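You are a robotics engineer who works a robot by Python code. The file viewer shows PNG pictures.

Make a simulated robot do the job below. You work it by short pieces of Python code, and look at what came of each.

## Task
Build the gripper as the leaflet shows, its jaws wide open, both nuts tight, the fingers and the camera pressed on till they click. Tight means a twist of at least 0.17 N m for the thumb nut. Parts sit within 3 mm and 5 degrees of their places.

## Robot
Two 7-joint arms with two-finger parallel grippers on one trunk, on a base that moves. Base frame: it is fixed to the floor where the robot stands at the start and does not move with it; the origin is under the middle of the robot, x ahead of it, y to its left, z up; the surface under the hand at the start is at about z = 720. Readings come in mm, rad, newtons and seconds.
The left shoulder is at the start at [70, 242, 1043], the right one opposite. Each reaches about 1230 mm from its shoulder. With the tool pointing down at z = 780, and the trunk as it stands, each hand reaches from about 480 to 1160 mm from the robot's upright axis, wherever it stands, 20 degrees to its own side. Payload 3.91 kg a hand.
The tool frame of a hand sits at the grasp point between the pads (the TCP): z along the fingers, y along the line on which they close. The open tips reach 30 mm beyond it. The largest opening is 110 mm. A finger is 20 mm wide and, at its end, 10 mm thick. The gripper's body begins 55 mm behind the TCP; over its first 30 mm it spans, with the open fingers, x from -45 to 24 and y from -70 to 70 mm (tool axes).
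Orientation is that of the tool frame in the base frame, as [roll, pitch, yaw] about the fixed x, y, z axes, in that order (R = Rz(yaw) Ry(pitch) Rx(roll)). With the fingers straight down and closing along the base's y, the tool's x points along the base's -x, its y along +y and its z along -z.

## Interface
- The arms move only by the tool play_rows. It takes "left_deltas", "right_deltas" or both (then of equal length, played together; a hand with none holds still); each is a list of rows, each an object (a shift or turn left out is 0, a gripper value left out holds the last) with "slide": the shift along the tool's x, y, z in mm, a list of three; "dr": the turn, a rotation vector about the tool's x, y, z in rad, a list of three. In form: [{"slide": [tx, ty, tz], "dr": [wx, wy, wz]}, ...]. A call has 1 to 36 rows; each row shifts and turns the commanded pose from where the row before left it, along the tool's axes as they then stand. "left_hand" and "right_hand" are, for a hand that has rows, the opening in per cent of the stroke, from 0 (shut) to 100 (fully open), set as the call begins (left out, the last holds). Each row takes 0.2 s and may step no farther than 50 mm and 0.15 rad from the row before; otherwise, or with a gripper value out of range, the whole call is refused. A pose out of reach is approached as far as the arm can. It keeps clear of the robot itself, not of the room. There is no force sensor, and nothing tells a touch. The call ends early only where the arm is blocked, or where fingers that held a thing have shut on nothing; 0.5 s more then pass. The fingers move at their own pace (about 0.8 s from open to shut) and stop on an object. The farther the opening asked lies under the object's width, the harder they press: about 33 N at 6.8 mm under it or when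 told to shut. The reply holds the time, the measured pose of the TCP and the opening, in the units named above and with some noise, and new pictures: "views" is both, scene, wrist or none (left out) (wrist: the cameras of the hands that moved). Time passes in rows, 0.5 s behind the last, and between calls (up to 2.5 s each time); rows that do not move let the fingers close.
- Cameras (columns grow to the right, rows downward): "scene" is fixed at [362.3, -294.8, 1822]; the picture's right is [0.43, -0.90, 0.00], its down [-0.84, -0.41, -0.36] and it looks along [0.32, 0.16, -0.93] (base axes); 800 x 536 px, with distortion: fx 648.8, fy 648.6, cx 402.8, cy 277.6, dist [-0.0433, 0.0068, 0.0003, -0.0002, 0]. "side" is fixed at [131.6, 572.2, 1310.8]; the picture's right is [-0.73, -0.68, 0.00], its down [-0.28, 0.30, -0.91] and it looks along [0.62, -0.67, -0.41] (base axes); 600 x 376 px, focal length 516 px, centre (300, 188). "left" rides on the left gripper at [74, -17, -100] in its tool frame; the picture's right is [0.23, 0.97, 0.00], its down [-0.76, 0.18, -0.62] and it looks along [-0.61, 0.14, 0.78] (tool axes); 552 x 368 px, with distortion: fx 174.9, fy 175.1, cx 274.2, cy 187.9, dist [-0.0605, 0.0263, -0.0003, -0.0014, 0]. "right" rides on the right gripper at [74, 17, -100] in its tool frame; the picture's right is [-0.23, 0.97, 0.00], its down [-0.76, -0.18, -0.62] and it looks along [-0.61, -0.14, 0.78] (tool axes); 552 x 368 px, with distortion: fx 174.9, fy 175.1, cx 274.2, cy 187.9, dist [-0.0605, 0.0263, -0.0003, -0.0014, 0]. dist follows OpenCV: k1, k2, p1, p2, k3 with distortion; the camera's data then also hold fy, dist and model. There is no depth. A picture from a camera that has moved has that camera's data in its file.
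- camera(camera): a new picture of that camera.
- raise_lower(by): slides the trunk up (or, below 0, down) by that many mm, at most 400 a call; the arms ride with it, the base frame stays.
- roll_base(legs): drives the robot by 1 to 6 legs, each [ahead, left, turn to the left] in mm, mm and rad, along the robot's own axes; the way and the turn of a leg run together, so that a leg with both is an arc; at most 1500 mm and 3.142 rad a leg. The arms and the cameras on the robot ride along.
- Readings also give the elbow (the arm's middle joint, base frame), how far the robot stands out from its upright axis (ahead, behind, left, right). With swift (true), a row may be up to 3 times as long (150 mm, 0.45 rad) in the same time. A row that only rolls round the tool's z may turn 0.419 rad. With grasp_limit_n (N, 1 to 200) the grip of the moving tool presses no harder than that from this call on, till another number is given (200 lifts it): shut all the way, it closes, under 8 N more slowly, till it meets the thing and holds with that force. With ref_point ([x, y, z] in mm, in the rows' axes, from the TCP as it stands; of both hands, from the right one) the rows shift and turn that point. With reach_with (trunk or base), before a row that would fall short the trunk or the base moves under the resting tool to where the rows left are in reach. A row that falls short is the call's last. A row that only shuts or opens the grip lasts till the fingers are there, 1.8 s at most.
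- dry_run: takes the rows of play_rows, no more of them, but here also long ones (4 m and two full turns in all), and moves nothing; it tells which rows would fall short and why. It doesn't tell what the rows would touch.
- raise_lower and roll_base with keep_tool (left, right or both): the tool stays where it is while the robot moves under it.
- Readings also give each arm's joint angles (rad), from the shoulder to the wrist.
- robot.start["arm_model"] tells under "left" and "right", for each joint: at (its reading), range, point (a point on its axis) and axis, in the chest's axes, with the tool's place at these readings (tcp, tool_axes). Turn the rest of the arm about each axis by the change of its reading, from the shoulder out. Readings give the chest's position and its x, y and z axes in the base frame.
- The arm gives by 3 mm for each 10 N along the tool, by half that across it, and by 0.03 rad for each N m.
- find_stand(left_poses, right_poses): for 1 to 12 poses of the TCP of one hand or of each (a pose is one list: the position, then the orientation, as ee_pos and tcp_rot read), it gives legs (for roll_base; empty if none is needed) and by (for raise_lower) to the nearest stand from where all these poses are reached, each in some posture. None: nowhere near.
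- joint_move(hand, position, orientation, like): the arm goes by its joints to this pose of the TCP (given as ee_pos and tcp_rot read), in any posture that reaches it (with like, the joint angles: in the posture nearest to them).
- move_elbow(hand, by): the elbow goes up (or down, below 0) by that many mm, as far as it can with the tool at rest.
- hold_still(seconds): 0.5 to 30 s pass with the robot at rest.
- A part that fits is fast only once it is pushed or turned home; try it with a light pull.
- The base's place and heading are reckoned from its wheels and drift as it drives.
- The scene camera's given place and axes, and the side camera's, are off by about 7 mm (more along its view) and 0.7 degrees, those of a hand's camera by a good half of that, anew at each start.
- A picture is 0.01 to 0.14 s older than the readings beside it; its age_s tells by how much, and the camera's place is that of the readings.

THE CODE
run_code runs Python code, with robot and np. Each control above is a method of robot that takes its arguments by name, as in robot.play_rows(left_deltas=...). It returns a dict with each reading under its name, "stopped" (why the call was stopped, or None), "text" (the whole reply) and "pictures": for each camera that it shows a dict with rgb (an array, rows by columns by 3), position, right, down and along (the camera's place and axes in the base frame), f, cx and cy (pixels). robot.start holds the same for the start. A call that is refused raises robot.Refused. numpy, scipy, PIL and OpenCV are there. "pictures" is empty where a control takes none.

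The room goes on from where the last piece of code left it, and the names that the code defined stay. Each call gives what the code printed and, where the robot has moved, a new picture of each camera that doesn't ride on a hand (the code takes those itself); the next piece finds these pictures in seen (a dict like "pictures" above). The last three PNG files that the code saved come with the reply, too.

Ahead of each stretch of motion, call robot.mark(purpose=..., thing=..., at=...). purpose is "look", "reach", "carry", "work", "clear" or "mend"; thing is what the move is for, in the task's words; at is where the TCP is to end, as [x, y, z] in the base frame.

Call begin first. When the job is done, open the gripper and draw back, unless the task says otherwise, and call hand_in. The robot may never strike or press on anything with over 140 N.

Request:
begin()

```text
The code runs in /workdir/runs/start0.
time_s: 0.0
left_ee_pos: [841.8, 172.0, 1026.4]
left_tcp_rot: [3.139, -0.001, 3.141]
left_gripper_width: 110.0
left_joint angles: [1.466, 0.593, -1.061, 1.583, 1.473, -2.014, 0.942]
left_elbow: [536.5, 519.7, 1011.2]
right_ee_pos: [709.1, -497.5, 1086.6]
right_tcp_rot: [-3.141, -0.001, -3.141]
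right_gripper_width: 110.0
right_joint angles: [1.6, 1.169, -1.138, 1.766, -1.47, 2.014, -2.522]
right_elbow: [310.9, -725.8, 1065.0]
trunk travel left (down, up): [-488.0, 452.0]
robot x, y, heading: [-1.9, 1.8, 0.005]
stands out: [907.0, 270.0, 615.0, 820.0]
chest position: [10.1, -3.5, 1042.8]
chest axes: [[1.0, 0.0, -0.0097], [0.0, 1.0, 0.0021], [0.0097, -0.0021, 1.0]]
at 0 s; pictures: scene, side
```

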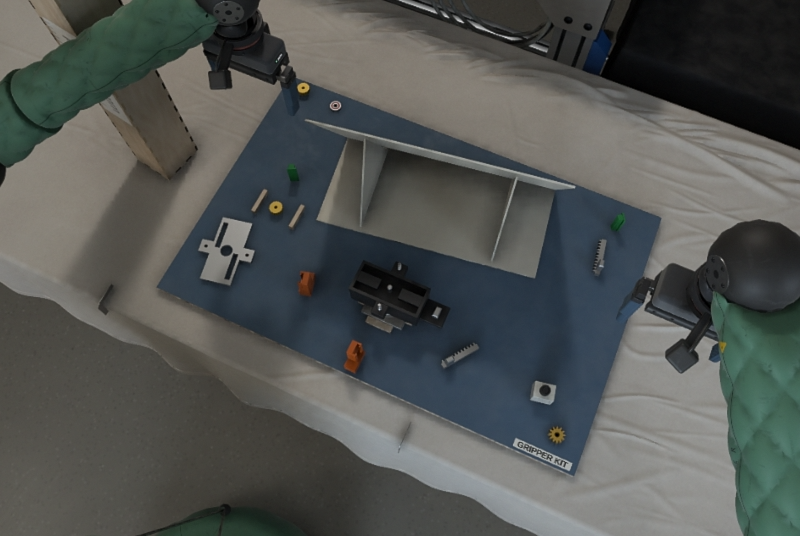

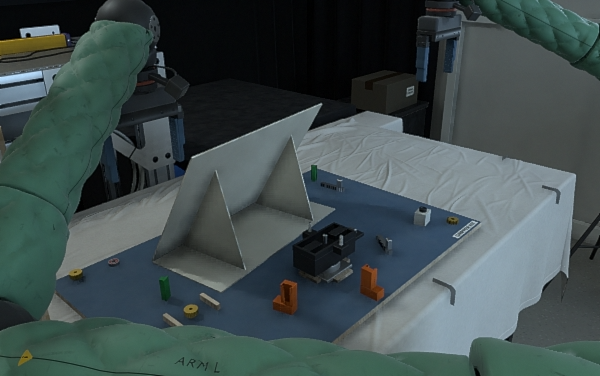

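```python
from PIL import Image
import cv2
print(robot.start.keys())
print(robot.start['text'] if 'text' in robot.start else '')
print(robot.start['arm_model'])
P={}
for c in ['scene','side','left','right']:
    r=robot.camera(camera=c)
    P[c]=r['pictures'][c]
    print(c,{k:v for k,v in P[c].items() if k!='rgb'})
def save(img,name,s=1):
    im=Image.fromarray(img)
    if s!=1: im=im.resize((int(im.width*s),int(im.height*s)),Image.LANCZOS)
    im.save(name)
save(P['scene']['rgb'],'scene.png',2)
save(P['left']['rgb'],'left.png',2)
save(P['right']['rgb'],'right.png',2)
```

```text
dict_keys(['stopped', 'text', 'time_s', 'left_ee_pos', 'left_tcp_rot', 'left_gripper_width', 'left_joint angles', 'left_elbow', 'right_ee_pos', 'right_tcp_rot', 'right_gripper_width', 'right_joint angles', 'right_elbow', 'trunk travel left (down, up)', 'robot x, y, heading', 'stands out', 'chest position', 'chest axes', 'pictures', 'arm_model'])
time_s: 0.0
left_ee_pos: [841.8, 172.0, 1026.4]
left_tcp_rot: [3.139, -0.001, 3.141]
left_gripper_width: 110.0
left_joint angles: [1.466, 0.593, -1.061, 1.583, 1.473, -2.014, 0.942]
left_elbow: [536.5, 519.7, 1011.2]
right_ee_pos: [709.1, -497.5, 1086.6]
right_tcp_rot: [-3.141, -0.001, -3.141]
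right_gripper_width: 110.0
right_joint angles: [1.6, 1.169, -1.138, 1.766, -1.47, 2.014, -2.522]
right_elbow: [310.9, -725.8, 1065.0]
trunk travel left (down, up): [-488.0, 452.0]
robot x, y, heading: [-1.9, 1.8, 0.005]
stands out: [907.0, 270.0, 615.0, 820.0]
chest position: [10.1, -3.5, 1042.8]
chest axes: [[1.0, 0.0, -0.0097], [0.0, 1.0, 0.0021], [0.0097, -0.0021, 1.0]]
{'left': {'at': [1.46555, 0.59411, -1.06133, 1.58336, 1.47253, -2.01481, 0.94265], 'range': [[-1.15192, 2.96706], [-0.40143, 2.56563], [-2.56563, 2.56563], [0.03491, 2.51327], [-2.86234, 2.86234], [-2.00713, 2.00713], [-3.00197, 3.00197]], 'point': [[59.8, 158.1, 1.0], [59.8, 244.7, 0.8], [193.7, 335.5, -12.2], [525.7, 520.5, -26.2], [640.1, 424.4, 41.5], [817.4, 176.8, 191.4], [818.5, 176.7, 136.4]], 'axis': [[0.0, -1.0, 0.0021], [0.0954, 0.0021, 0.9954], [-0.8249, -0.5596, 0.0802], [0.1885, -0.4061, -0.8942], [-0.5226, 0.7294, -0.4414], [-0.809, -0.5877, -0.0135], [-0.0186, 0.0028, 0.9998]], 'slides': [False, False, False, False, False, False, False], 'tcp': [821.0, 176.3, 1.4], 'tool_axes': [[-0.9998, -0.0001, -0.0186], [0.0, 1.0, -0.0028], [0.0186, -0.0028, -0.9998]]}, 'right': {'at': [1.60082, 1.17007, -1.13761, 1.76575, -1.46939, 2.01359, -2.52148], 'range': [[-1.15192, 2.96706], [-0.40143, 2.56563], [-2.56563, 2.56563], [0.03491, 2.51327], [-2.86234, 2.86234], [-2.00713, 2.00713], [-3.00197, 3.00197]], 'point': [[59.8, -153.6, 1.7], [59.8, -240.3, 1.8], [123.1, -389.7, 4.7], [301.0, -725.0, 28.1], [437.3, -671.9, 102.2], [684.2, -493.0, 251.6], [685.2, -493.2, 196.6]], 'axis': [[0.0, -1.0, 0.0021], [0.0397, -0.0021, -0.9992], [0.3898, -0.9207, 0.0175], [-0.4223, -0.1619, 0.8919], [0.7273, 0.5268, 0.44], [-0.581, 0.8138, -0.0138], [0.0185, -0.0038, -0.9998]], 'slides': [False, False, False, False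, False, False, False], 'tcp': [687.7, -493.8, 61.6], 'tool_axes': [[-0.9998, -0.0001, -0.0185], [0.0, 1.0, -0.0038], [0.0185, -0.0038, -0.9998]]}}
scene {'position': array([ 362.3, -294.8, 1822. ]), 'right': array([ 0.435 , -0.9004,  0.    ]), 'down': array([-0.8409, -0.4063, -0.3575]), 'along': array([ 0.3219,  0.1555, -0.9339]), 'f': 648.8, 'cx': 402.8, 'cy': 277.6, 'fy': 648.6, 'dist': array([-0.0433,  0.0068,  0.0003, -0.0002,  0.    ]), 'model': 'radial', 'age_s': 0.117}
side {'position': array([ 131.6,  572.2, 1310.8]), 'right': array([-0.7337, -0.6794,  0.    ]), 'down': array([-0.2809,  0.3033, -0.9106]), 'along': array([ 0.6187, -0.6681, -0.4134]), 'f': 516.5, 'cx': 300.0, 'cy': 188.0, 'age_s': 0.097}
left {'position': array([ 768.9,  153.2, 1128.8]), 'right': array([-0.2263,  0.974 ,  0.0023]), 'down': array([0.7629, 0.1758, 0.6222]), 'along': array([ 0.6056,  0.1425, -0.7829]), 'f': 174.9, 'cx': 274.2, 'cy': 187.9, 'fy': 175.1, 'dist': array([-0.0605,  0.0263, -0.0003, -0.0014,  0.    ]), 'model': 'radial', 'age_s': 0.109}
right {'position': array([ 635.2, -481.9, 1187.3]), 'right': array([ 2.258e-01,  9.742e-01, -8.000e-04]), 'down': array([ 0.7627, -0.1763,  0.6223]), 'along': array([ 0.6061, -0.1412, -0.7827]), 'f': 174.9, 'cx': 274.2, 'cy': 187.9, 'fy': 175.1, 'dist': array([-0.0605,  0.0263, -0.0003, -0.0014,  0.    ]), 'model': 'radial', 'age_s': 0.106}
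at 0 s; pictures: scene.png, left.png, right.png
```

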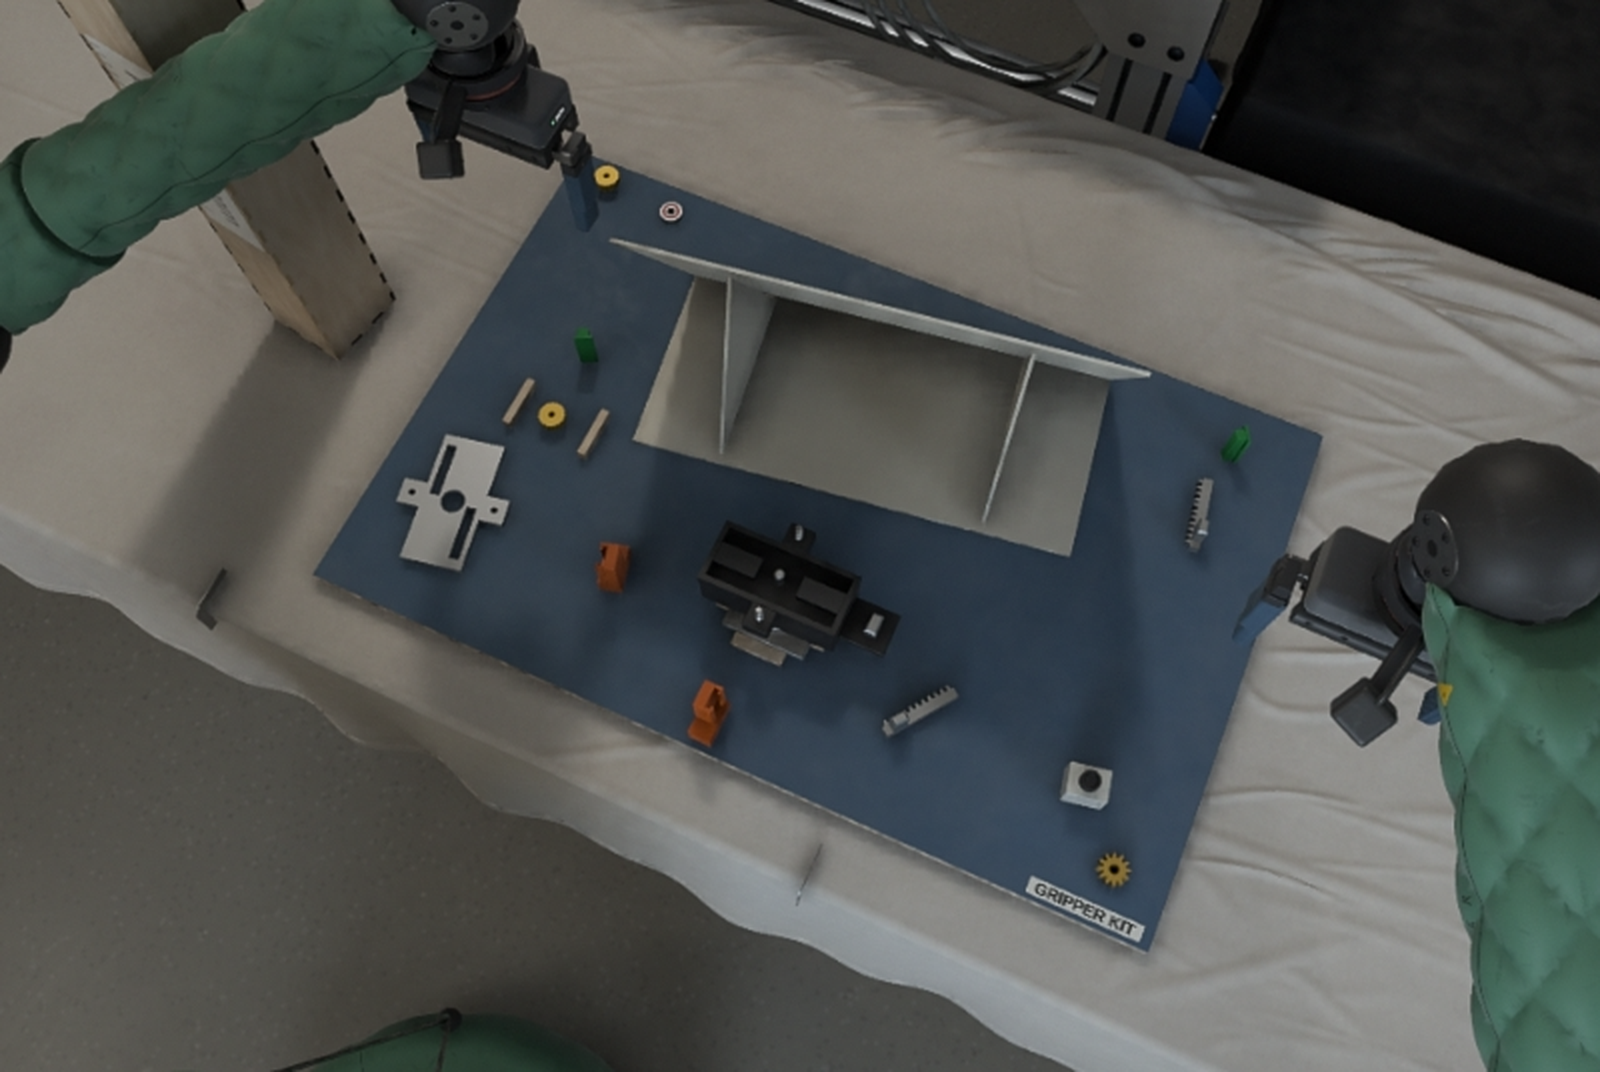

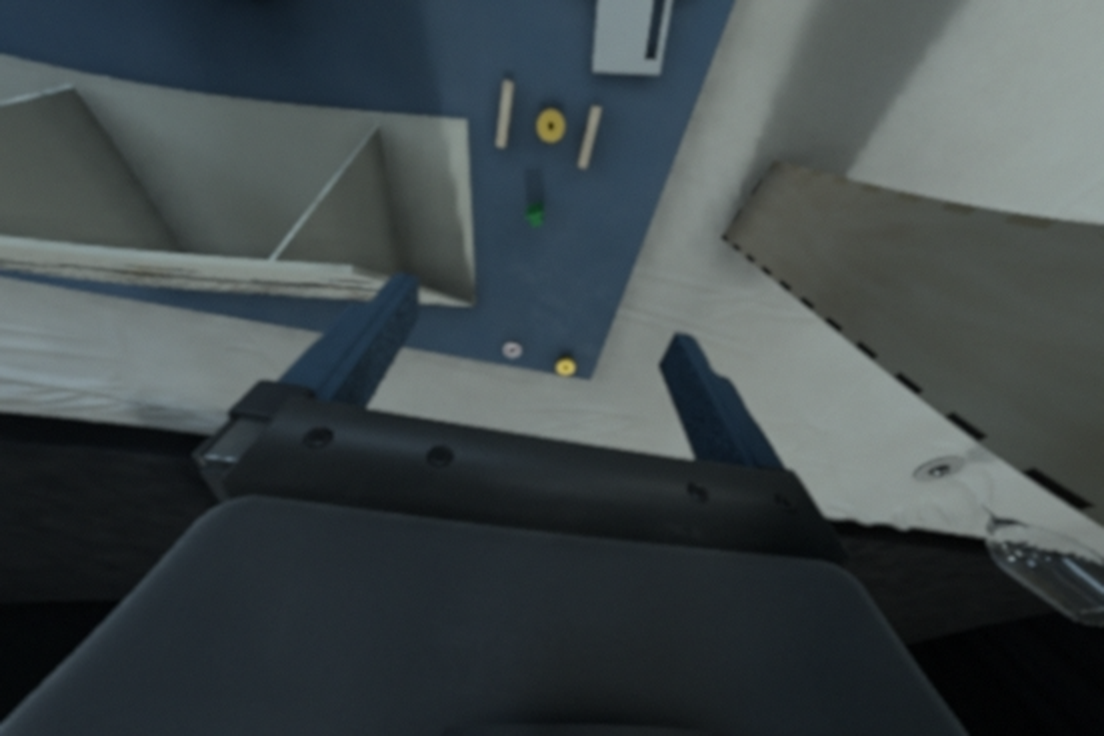

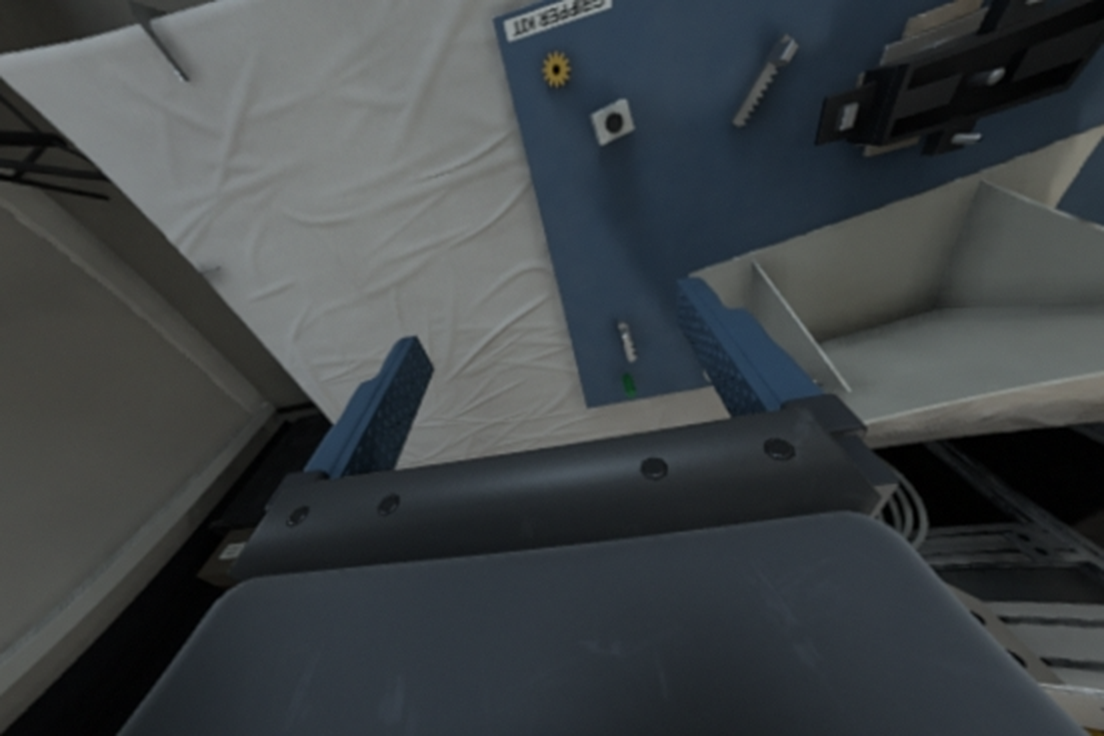

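```python
from scipy.spatial.transform import Rotation as Rot
np.set_printoptions(precision=3,suppress=True,linewidth=150)
def KD(p):
    K=np.array([[p['f'],0,p['cx']],[0,p.get('fy',p['f']),p['cy']],[0,0,1.]])
    return K,np.array(p.get('dist',np.zeros(5)),float)
def Rc(p): return np.array([p['right'],p['down'],p['along']])
def ray(p,uv):
    K,D=KD(p)
    n=cv2.undistortPointsIter(np.array([[uv]],float),K,D,None,None,(cv2.TERM_CRITERIA_COUNT|cv2.TERM_CRITERIA_EPS,100,1e-9))[0,0]
    d=Rc(p).T@np.array([n[0],n[1],1]); return np.array(p['position'],float),d/np.linalg.norm(d)
def onz(p,uv,z):
    o,d=ray(p,uv); return o+d*(z-o[2])/d[2]
def proj(p,X):
    X=np.atleast_2d(np.array(X,float)); K,D=KD(p)
    c=(X-p['position'])@Rc(p).T
    uv,_=cv2.projectPoints(c,np.zeros(3),np.zeros(3),K,D); return uv[:,0] if len(X)>1 else uv[0,0]
def tri(obs):
    A=np.zeros((3,3));b=np.zeros(3)
    for p,uv in obs:
        o,d=ray(p,uv);M=np.eye(3)-np.outer(d,d);A+=M;b+=M@o
    X=np.linalg.solve(A,b)
    return X,[np.round(proj(p,X)-uv,1) for p,uv in obs]
def crop(p,x0,y0,x1,y1,s,name,gamma=1.0,grid=0):
    img=p['rgb'] if isinstance(p,dict) else p
    c=img[y0:y1,x0:x1]
    c=cv2.resize(c,None,fx=s,fy=s,interpolation=cv2.INTER_CUBIC)
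    if gamma!=1: c=(255*(c/255.)**gamma)
    c=np.clip(c,0,255).astype(np.uint8).copy()
    if grid:
        for x in range((x0//grid+1)*grid,x1,grid):
            X=int((x-x0+.5)*s); cv2.line(c,(X,0),(X,8),(255,255,0),1); cv2.putText(c,str(x),(X-12,20),0,0.4,(255,255,0),1)
            for y in range((y0//grid+1)*grid,y1,grid):
                cv2.circle(c,(X,int((y-y0+.5)*s)),1,(255,255,0),-1)
        for y in range((y0//grid+1)*grid,y1,grid):
            Y=int((y-y0+.5)*s); cv2.line(c,(0,Y),(8,Y),(255,255,0),1); cv2.putText(c,str(y),(10,Y+4),0,0.4,(255,255,0),1)
    if name: Image.fromarray(c).save(name)
    return c
def avgpic(cam,n=8):
    ps=[robot.camera(camera=cam)['pictures'][cam] for i in range(n)]
    p=dict(ps[-1]); p['rgbf']=np.mean([q['rgb'].astype(np.float32) for q in ps],0); p['rgb']=np.round(p['rgbf']).astype(np.uint8)
    for k in ['position','right','down','along']: p[k]=np.mean([q[k] for q in ps],0)
    return p
S0=avgpic('scene',8); D0=avgpic('side',8); L0=avgpic('left',6); R0=avgpic('right',6)
crop(S0,280,240,500,390,7,'a.png',0.6,20)
crop(D0,250,190,420,330,9,'b.png',0.6,20)
crop(S0,180,140,340,300,8,'c.png',0.7,20)
for n,uv in dict(matFL=(158,287),matFR=(574,475),matBR=(661,218),matBL=(297,78),standFL=(317,220),standFR=(535,277),gear=(557,435),cam=(543,392),rackA=(460,355),rackB=(599,257),greenR=(618,222),greenL=(293,174),y1=(276,207),y2=(303,89),bear=(335,105),plate=(226,251),o1=(306,284),o2=(354,357),hous=(390,290)).items():
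    print(n,onz(S0,uv,722))
print(tri([(S0,(306,121)),(D0,(191,157))]),tri([(S0,(575,187)),(D0,(321,104))]))
print(tri([(S0,(317,220)),(D0,(226,293))]),tri([(S0,(535,277)),(D0,(335,208))]))
```

```text
matFL [531.649 280.715 722.   ]
matFR [ 551.888 -514.341  722.   ]
matBR [1063.484 -499.808  722.   ]
matBL [1044.776  278.143  722.   ]
standFL [775.758  84.205 722.   ]
standFR [ 847.157 -327.717  722.   ]
gear [ 600.128 -465.707  722.   ]
cam [ 657.308 -417.938  722.   ]
rackA [ 654.988 -263.809  722.   ]
rackB [ 935.666 -419.956  722.   ]
greenR [1019.375 -428.441  722.   ]
greenL [842.576 173.591 722.   ]
y1 [766.025 167.583 722.   ]
y2 [1025.92   253.409  722.   ]
bear [1019.478  175.486  722.   ]
plate [646.645 205.854 722.   ]
o1 [654.063  40.735 722.   ]
o2 [571.725 -99.597 722.   ]
hous [ 709.864 -101.286  722.   ]
(array([820.504,  91.97 , 991.765]), [array([-1.1, -4.9]), array([3.7, 2.4])]) (array([ 887.186, -319.157,  992.506]), [array([-0.2, -2.1]), array([1.1, 0.7])])
(array([772.738,  81.108, 733.608]), [array([-0.1, -0.8]), array([0.7, 0.4])]) (array([ 842.901, -326.325,  736.69 ]), [array([-0. , -1.2]), array([0.8, 0.4])])
at 0 s; pictures: a.png, b.png, c.png
```

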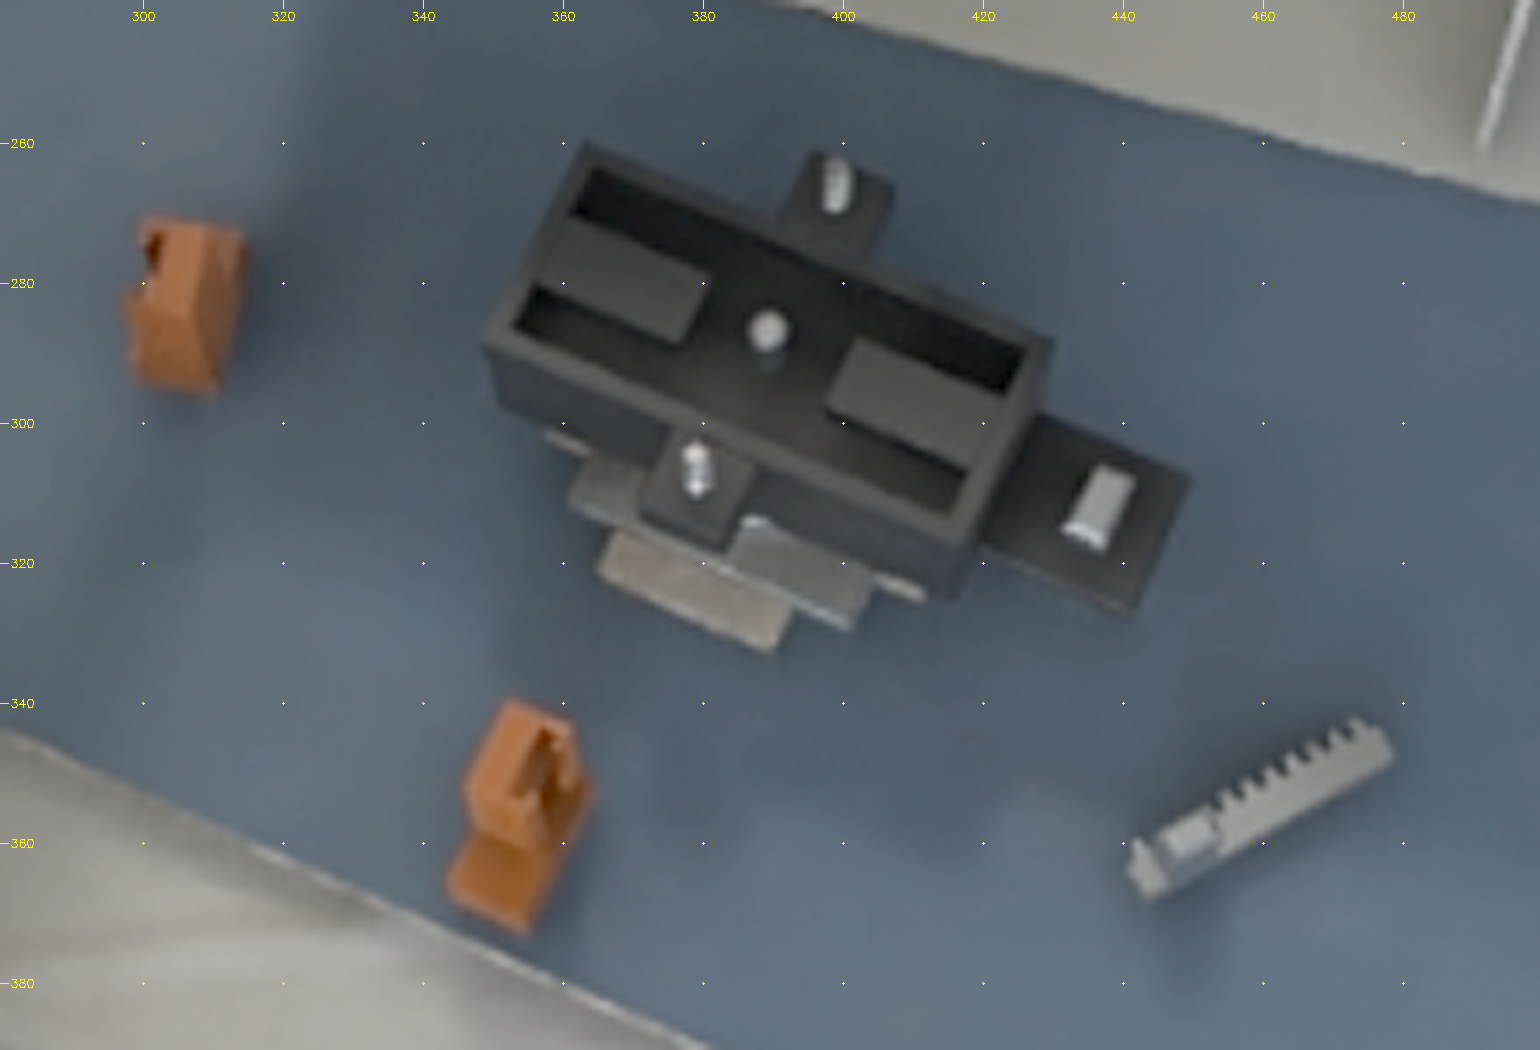

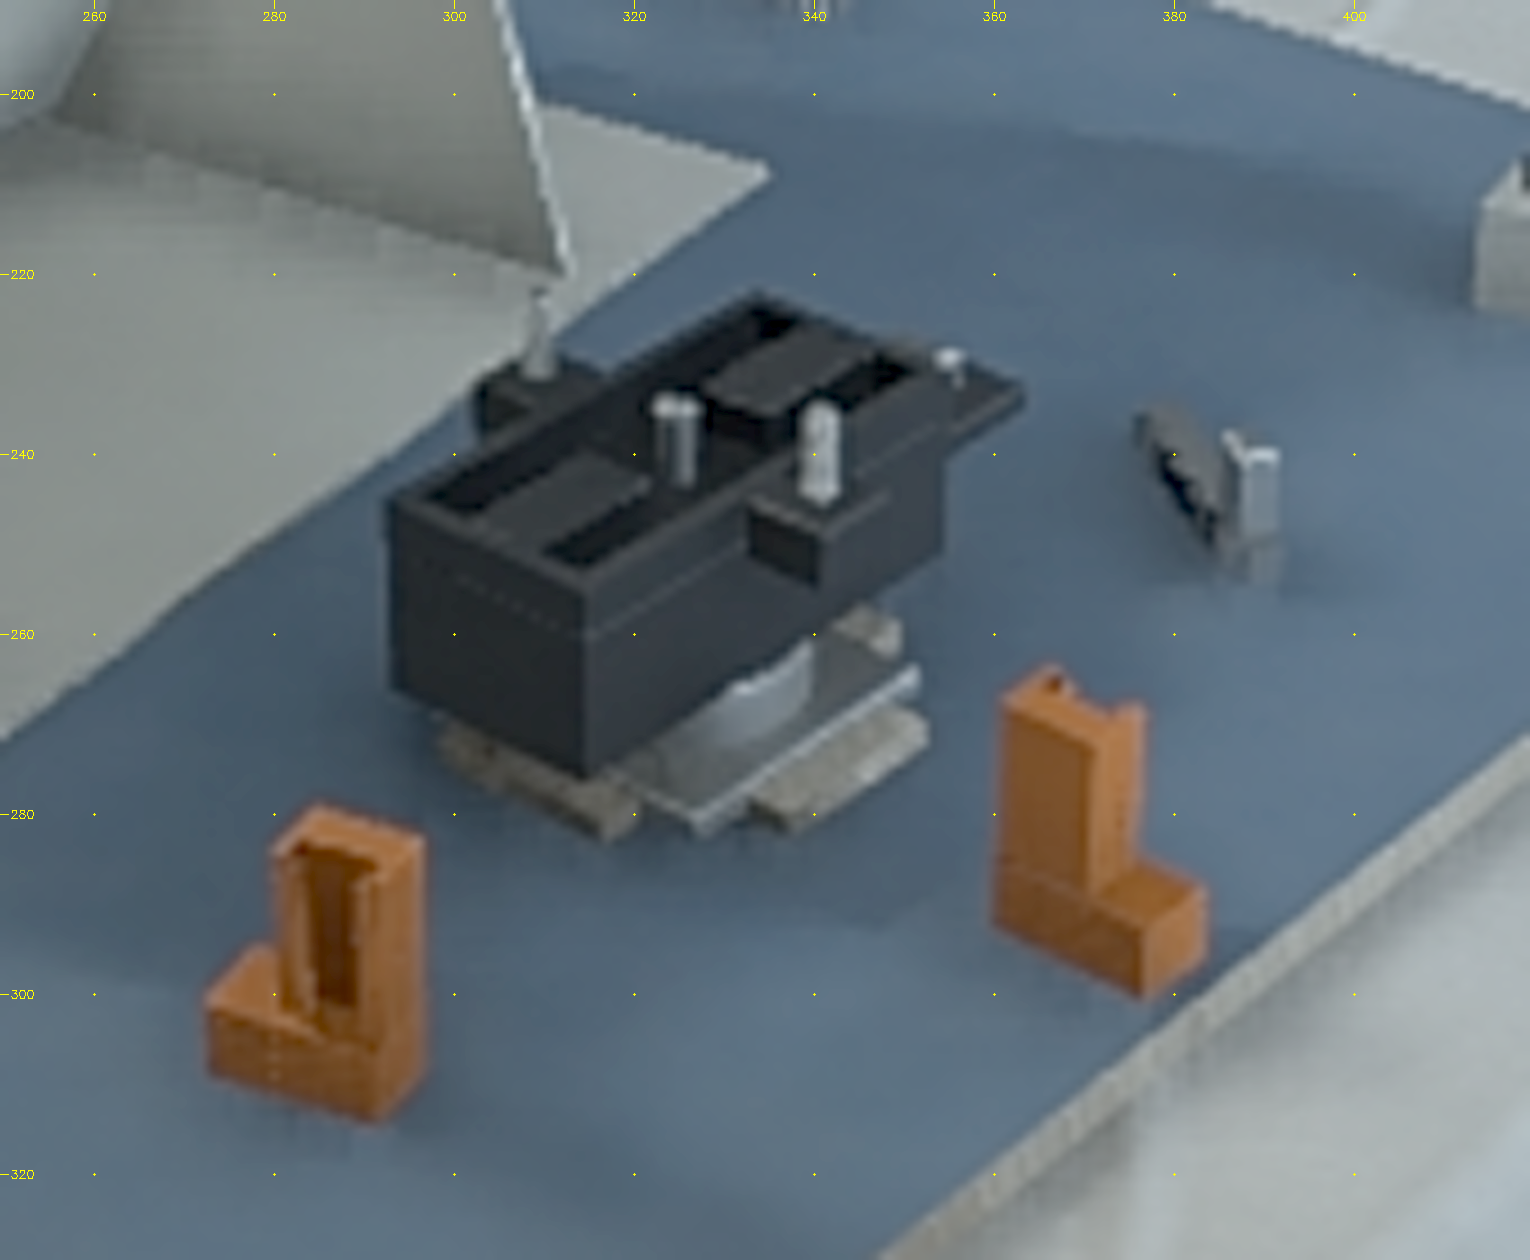

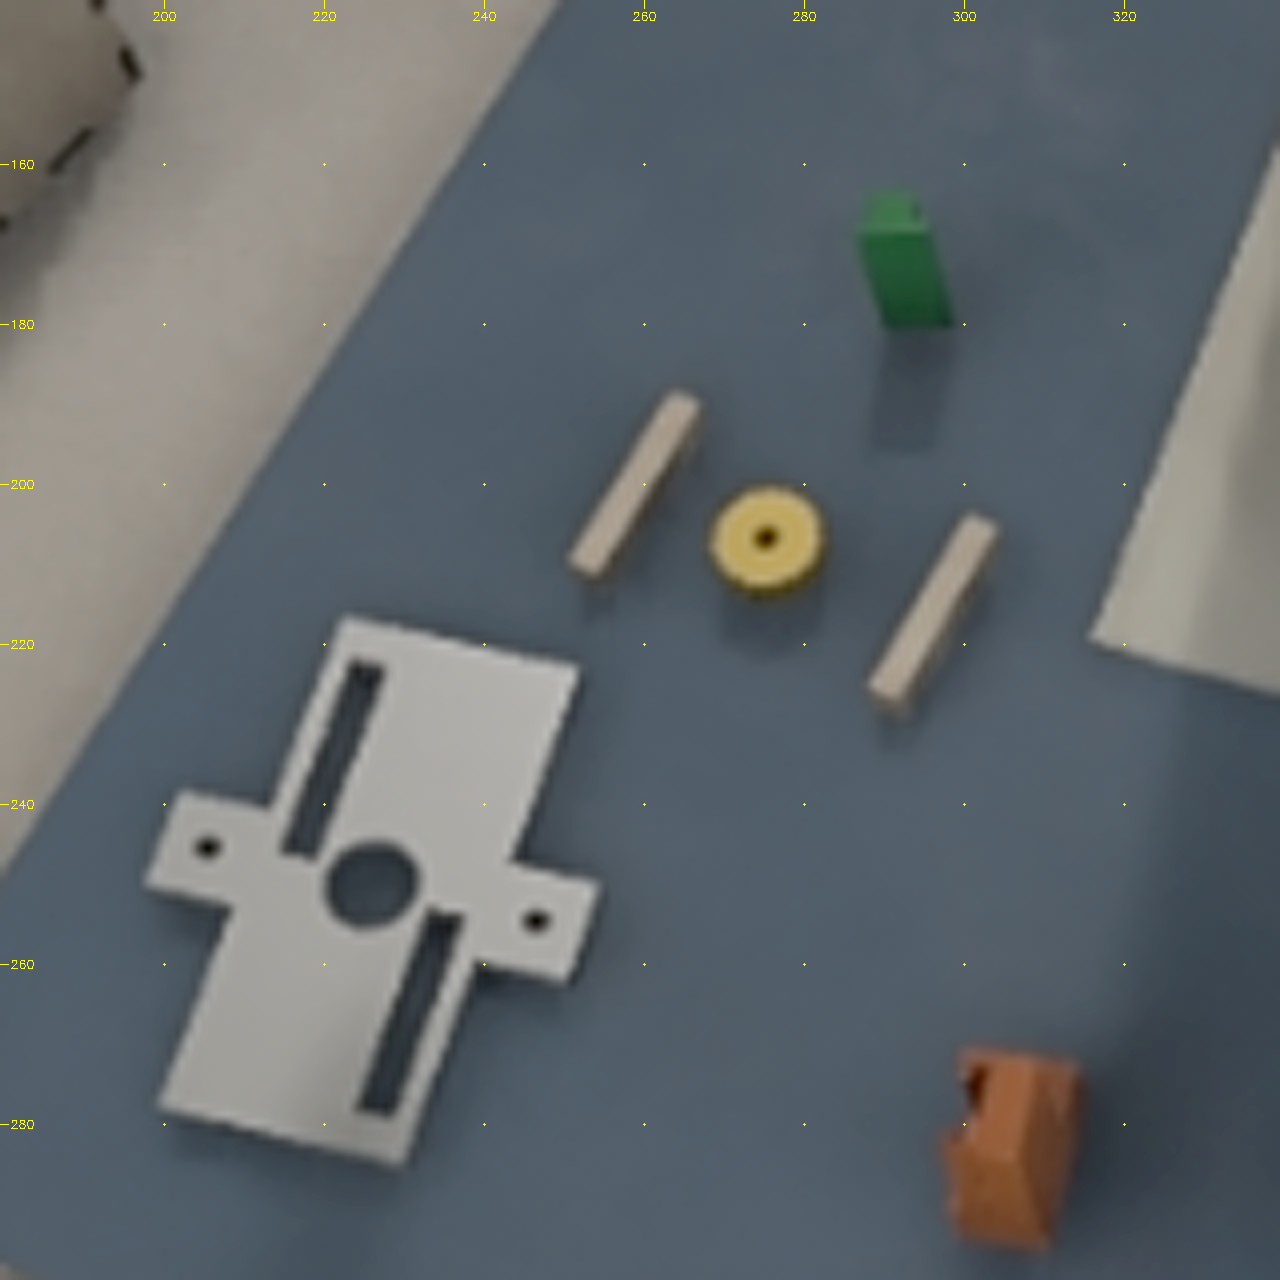

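```python
a=crop(S0,570,200,640,290,8,None,0.7,20); b=crop(S0,515,365,585,455,8,None,0.7,20); c=crop(S0,285,60,355,150,8,None,0.7,20)
Image.fromarray(np.hstack([a,b,c])).save('a.png')
crop(D0,50,240,250,340,8,'b.png',0.6,20)
crop(D0,290,140,490,260,8,'c.png',0.6,20)
AM=robot.start['arm_model']
def fk(side,q,chest=None,cax=None,allp=False):
    m=AM[side]
    chest=np.array(robot.start['chest position']) if chest is None else np.array(chest)
    C=np.array(robot.start['chest axes'] if cax is None else cax).T
    R=np.eye(3);t=np.zeros(3);pts=[]
    for i in range(7):
        a=np.array(m['axis'][i]);a=a/np.linalg.norm(a);p=np.array(m['point'][i])
        pts.append(chest+C@(R@p+t))
        Ri=cv2.Rodrigues(a*(q[i]-m['at'][i]))[0]
        t=R@(p-Ri@p)+t;R=R@Ri
    pos=chest+C@(R@np.array(m['tcp'])+t);Rt=C@R@np.array(m['tool_axes']).T
    return (pos,Rt,np.array(pts)) if allp else (pos,Rt)
for s in ['left','right']: print(fk(s,robot.start[s+'_joint angles'],allp=True))
print(tri([(S0,(347,138)),(D0,(153,260)),(L0,(237,152))]))
print(tri([(S0,(275.3,206.7)),(D0,(191,309)),(L0,(275,62.5))]))
print(tri([(S0,(303,88)),(D0,(76,272)),(L0,(282.5,183.5))]))
print(tri([(S0,(557,434.5)),(D0,(453,219)),(R0,(278,34))]))
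```

```text
(array([ 831.184,  171.901, 1037.096]), array([[-1.   ,  0.002,  0.01 ],
       [ 0.002,  1.   , -0.002],
       [-0.01 , -0.002, -1.   ]]), array([[  69.91 ,  154.598, 1043.552],
       [  69.908,  241.198, 1043.534],
       [ 203.788,  331.876, 1029.475],
       [ 535.862,  516.542, 1012.782],
       [ 650.814,  420.244, 1079.271],
       [ 829.309,  172.261, 1227.131],
       [ 829.909,  172.202, 1172.12 ]]))
(array([ 698.674, -496.791, 1095.99 ]), array([[-1.   , -0.002,  0.008],
       [-0.002,  1.   , -0.003],
       [-0.008, -0.003, -1.   ]]), array([[  69.916, -157.104, 1043.597],
       [  69.917, -243.804, 1043.515],
       [ 133.407, -393.142, 1045.44 ],
       [ 311.916, -728.297, 1066.262],
       [ 448.949, -675.155, 1138.98 ],
       [ 697.235, -496.207, 1286.027],
       [ 697.638, -496.344, 1231.016]]))
(array([966.842, 112.463, 738.255]), [array([ 2.9, -6.3]), array([ 0.7, -0.3]), array([ 1.8, -5.3])])
(array([772.972, 160.844, 738.312]), [array([ 4.1, -5.3]), array([0.3, 2. ]), array([ 2.2, -6.1])])
(array([1028.072,  243.687,  746.858]), [array([ 3. , -5.8]), array([ 1.2, -0.9]), array([ 2.4, -4.6])])
(array([ 602.561, -466.382,  736.98 ]), [array([ 2.9, -1.8]), array([-0.9,  0.8]), array([ 0.1, -4. ])])
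at 0 s; pictures: a.png, b.png, c.png
```

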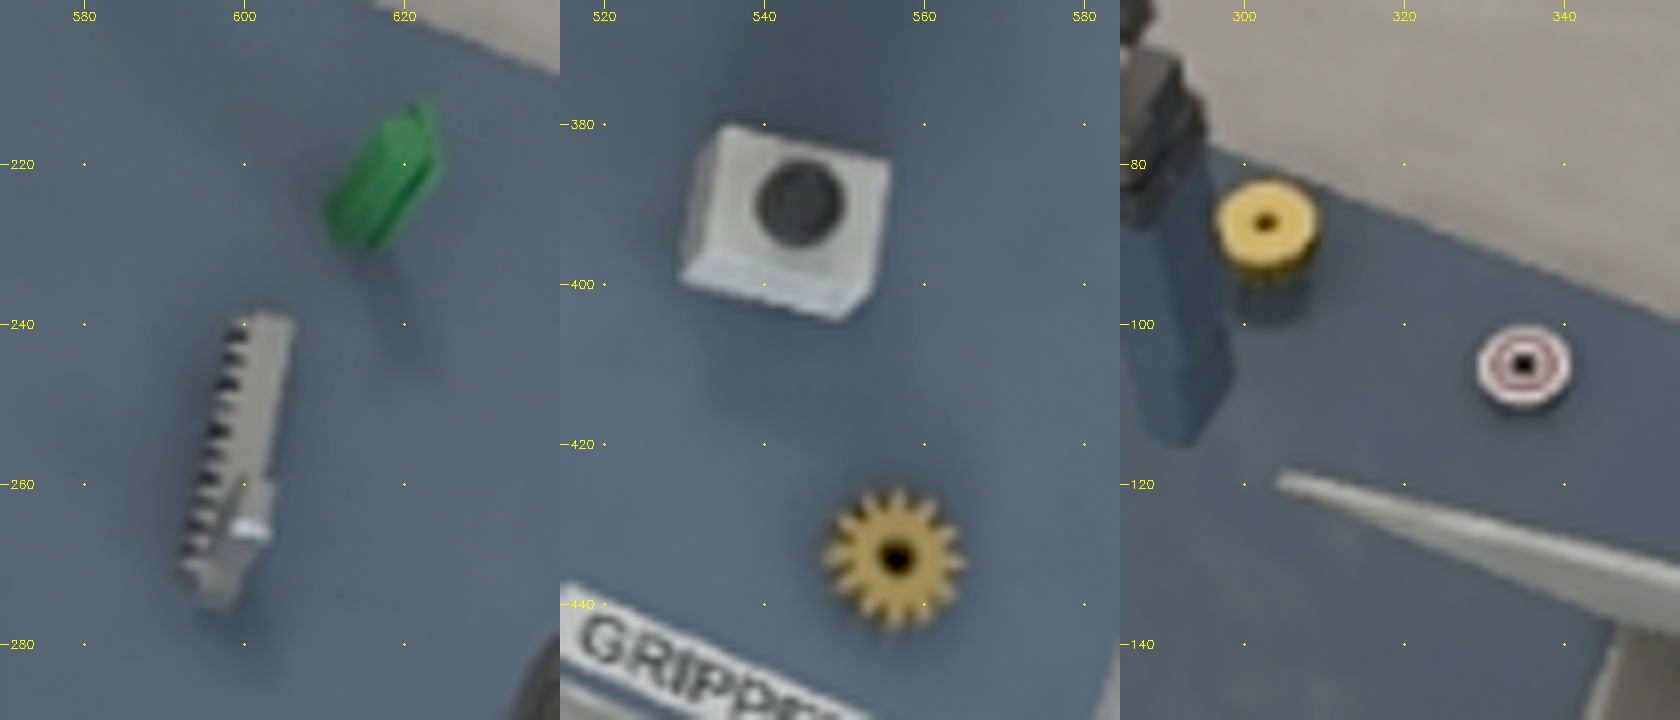

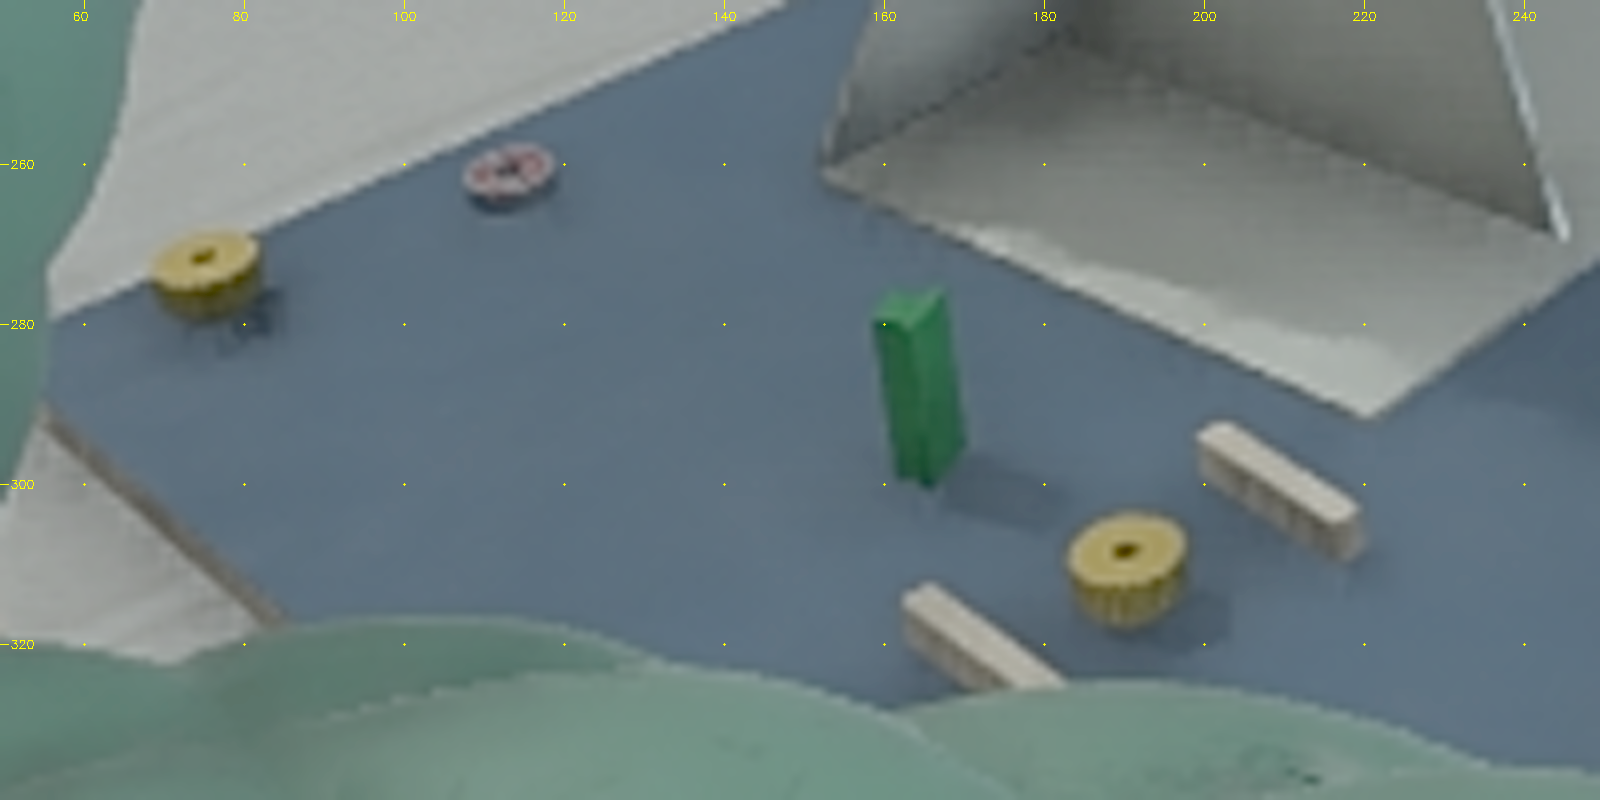

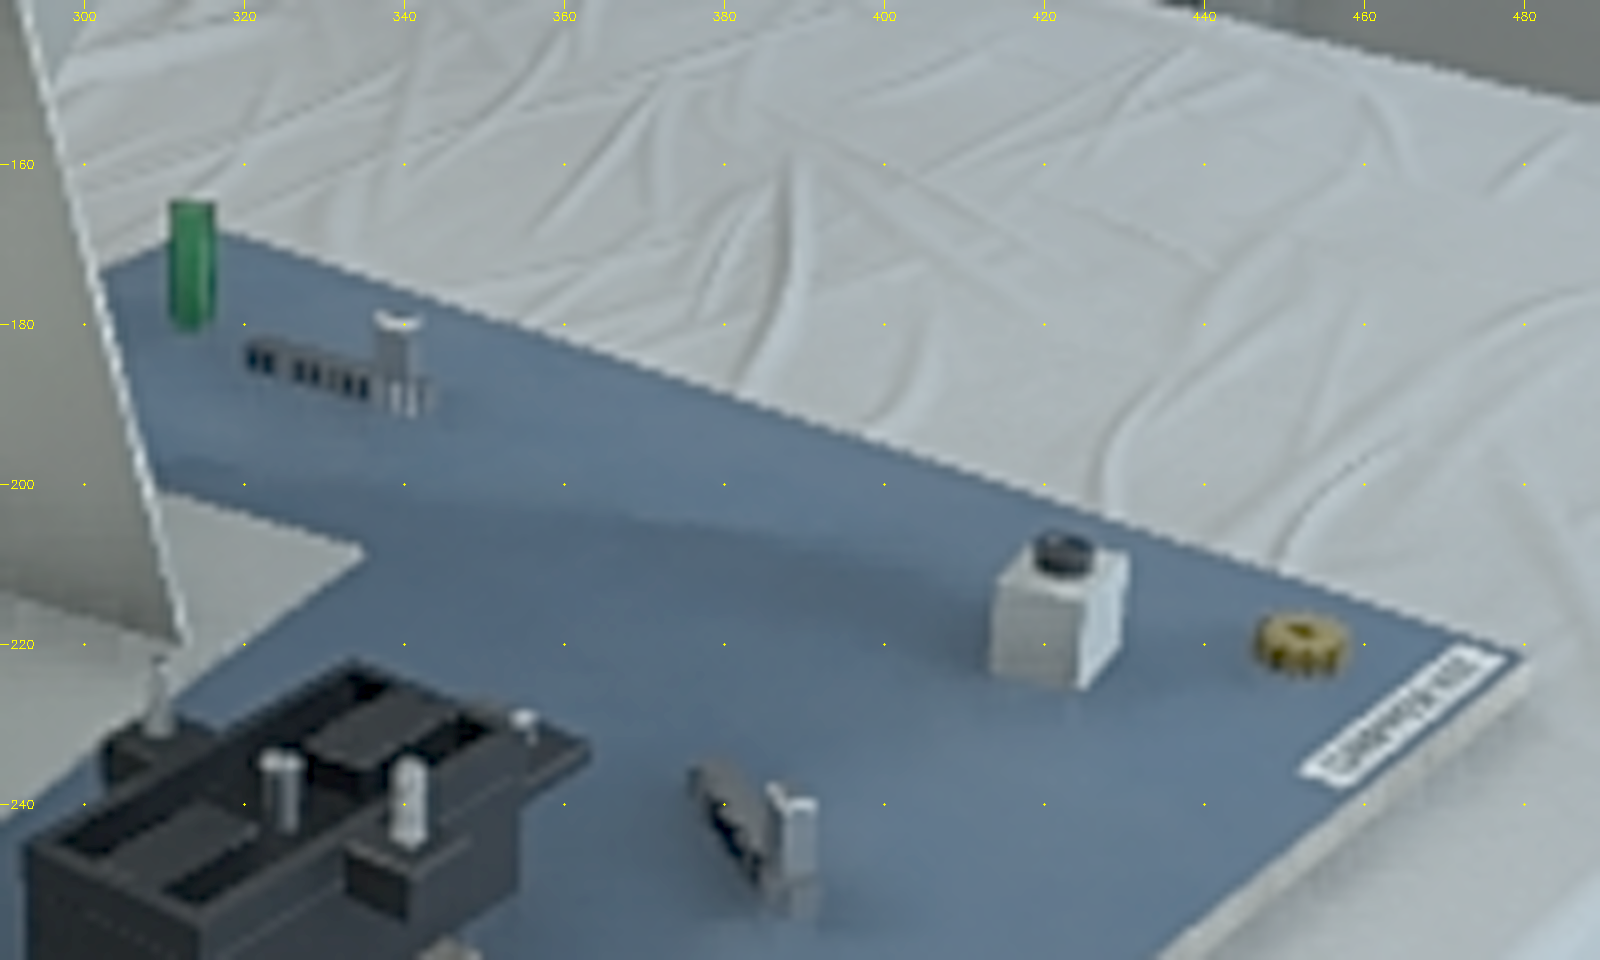

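```python
r=robot.camera(camera='left'); print(r['text'])
for uv in [(135,160),(169,180),(198,149)]: print('box',onz(S0,uv,720))
for uv in [(388,80),(362,118),(469,234)]: print('L',onz(L0,uv,715))
crop(L0,0,0,552,368,3,'a.png',0.6,40)
crop(S0,0,0,400,268,4,'b.png',0.7,40)
crop(D0,0,0,600,376,2.6,'c.png',0.6,40)
```

```text
taken
box [736.171 472.445 720.   ]
box [727.493 386.149 720.   ]
box [811.415 372.667 720.   ]
L [757.083 394.754 715.   ]
L [839.951 381.527 715.   ]
L [1143.607 1047.558  715.   ]
at 0 s; pictures: a.png, b.png, c.png
```

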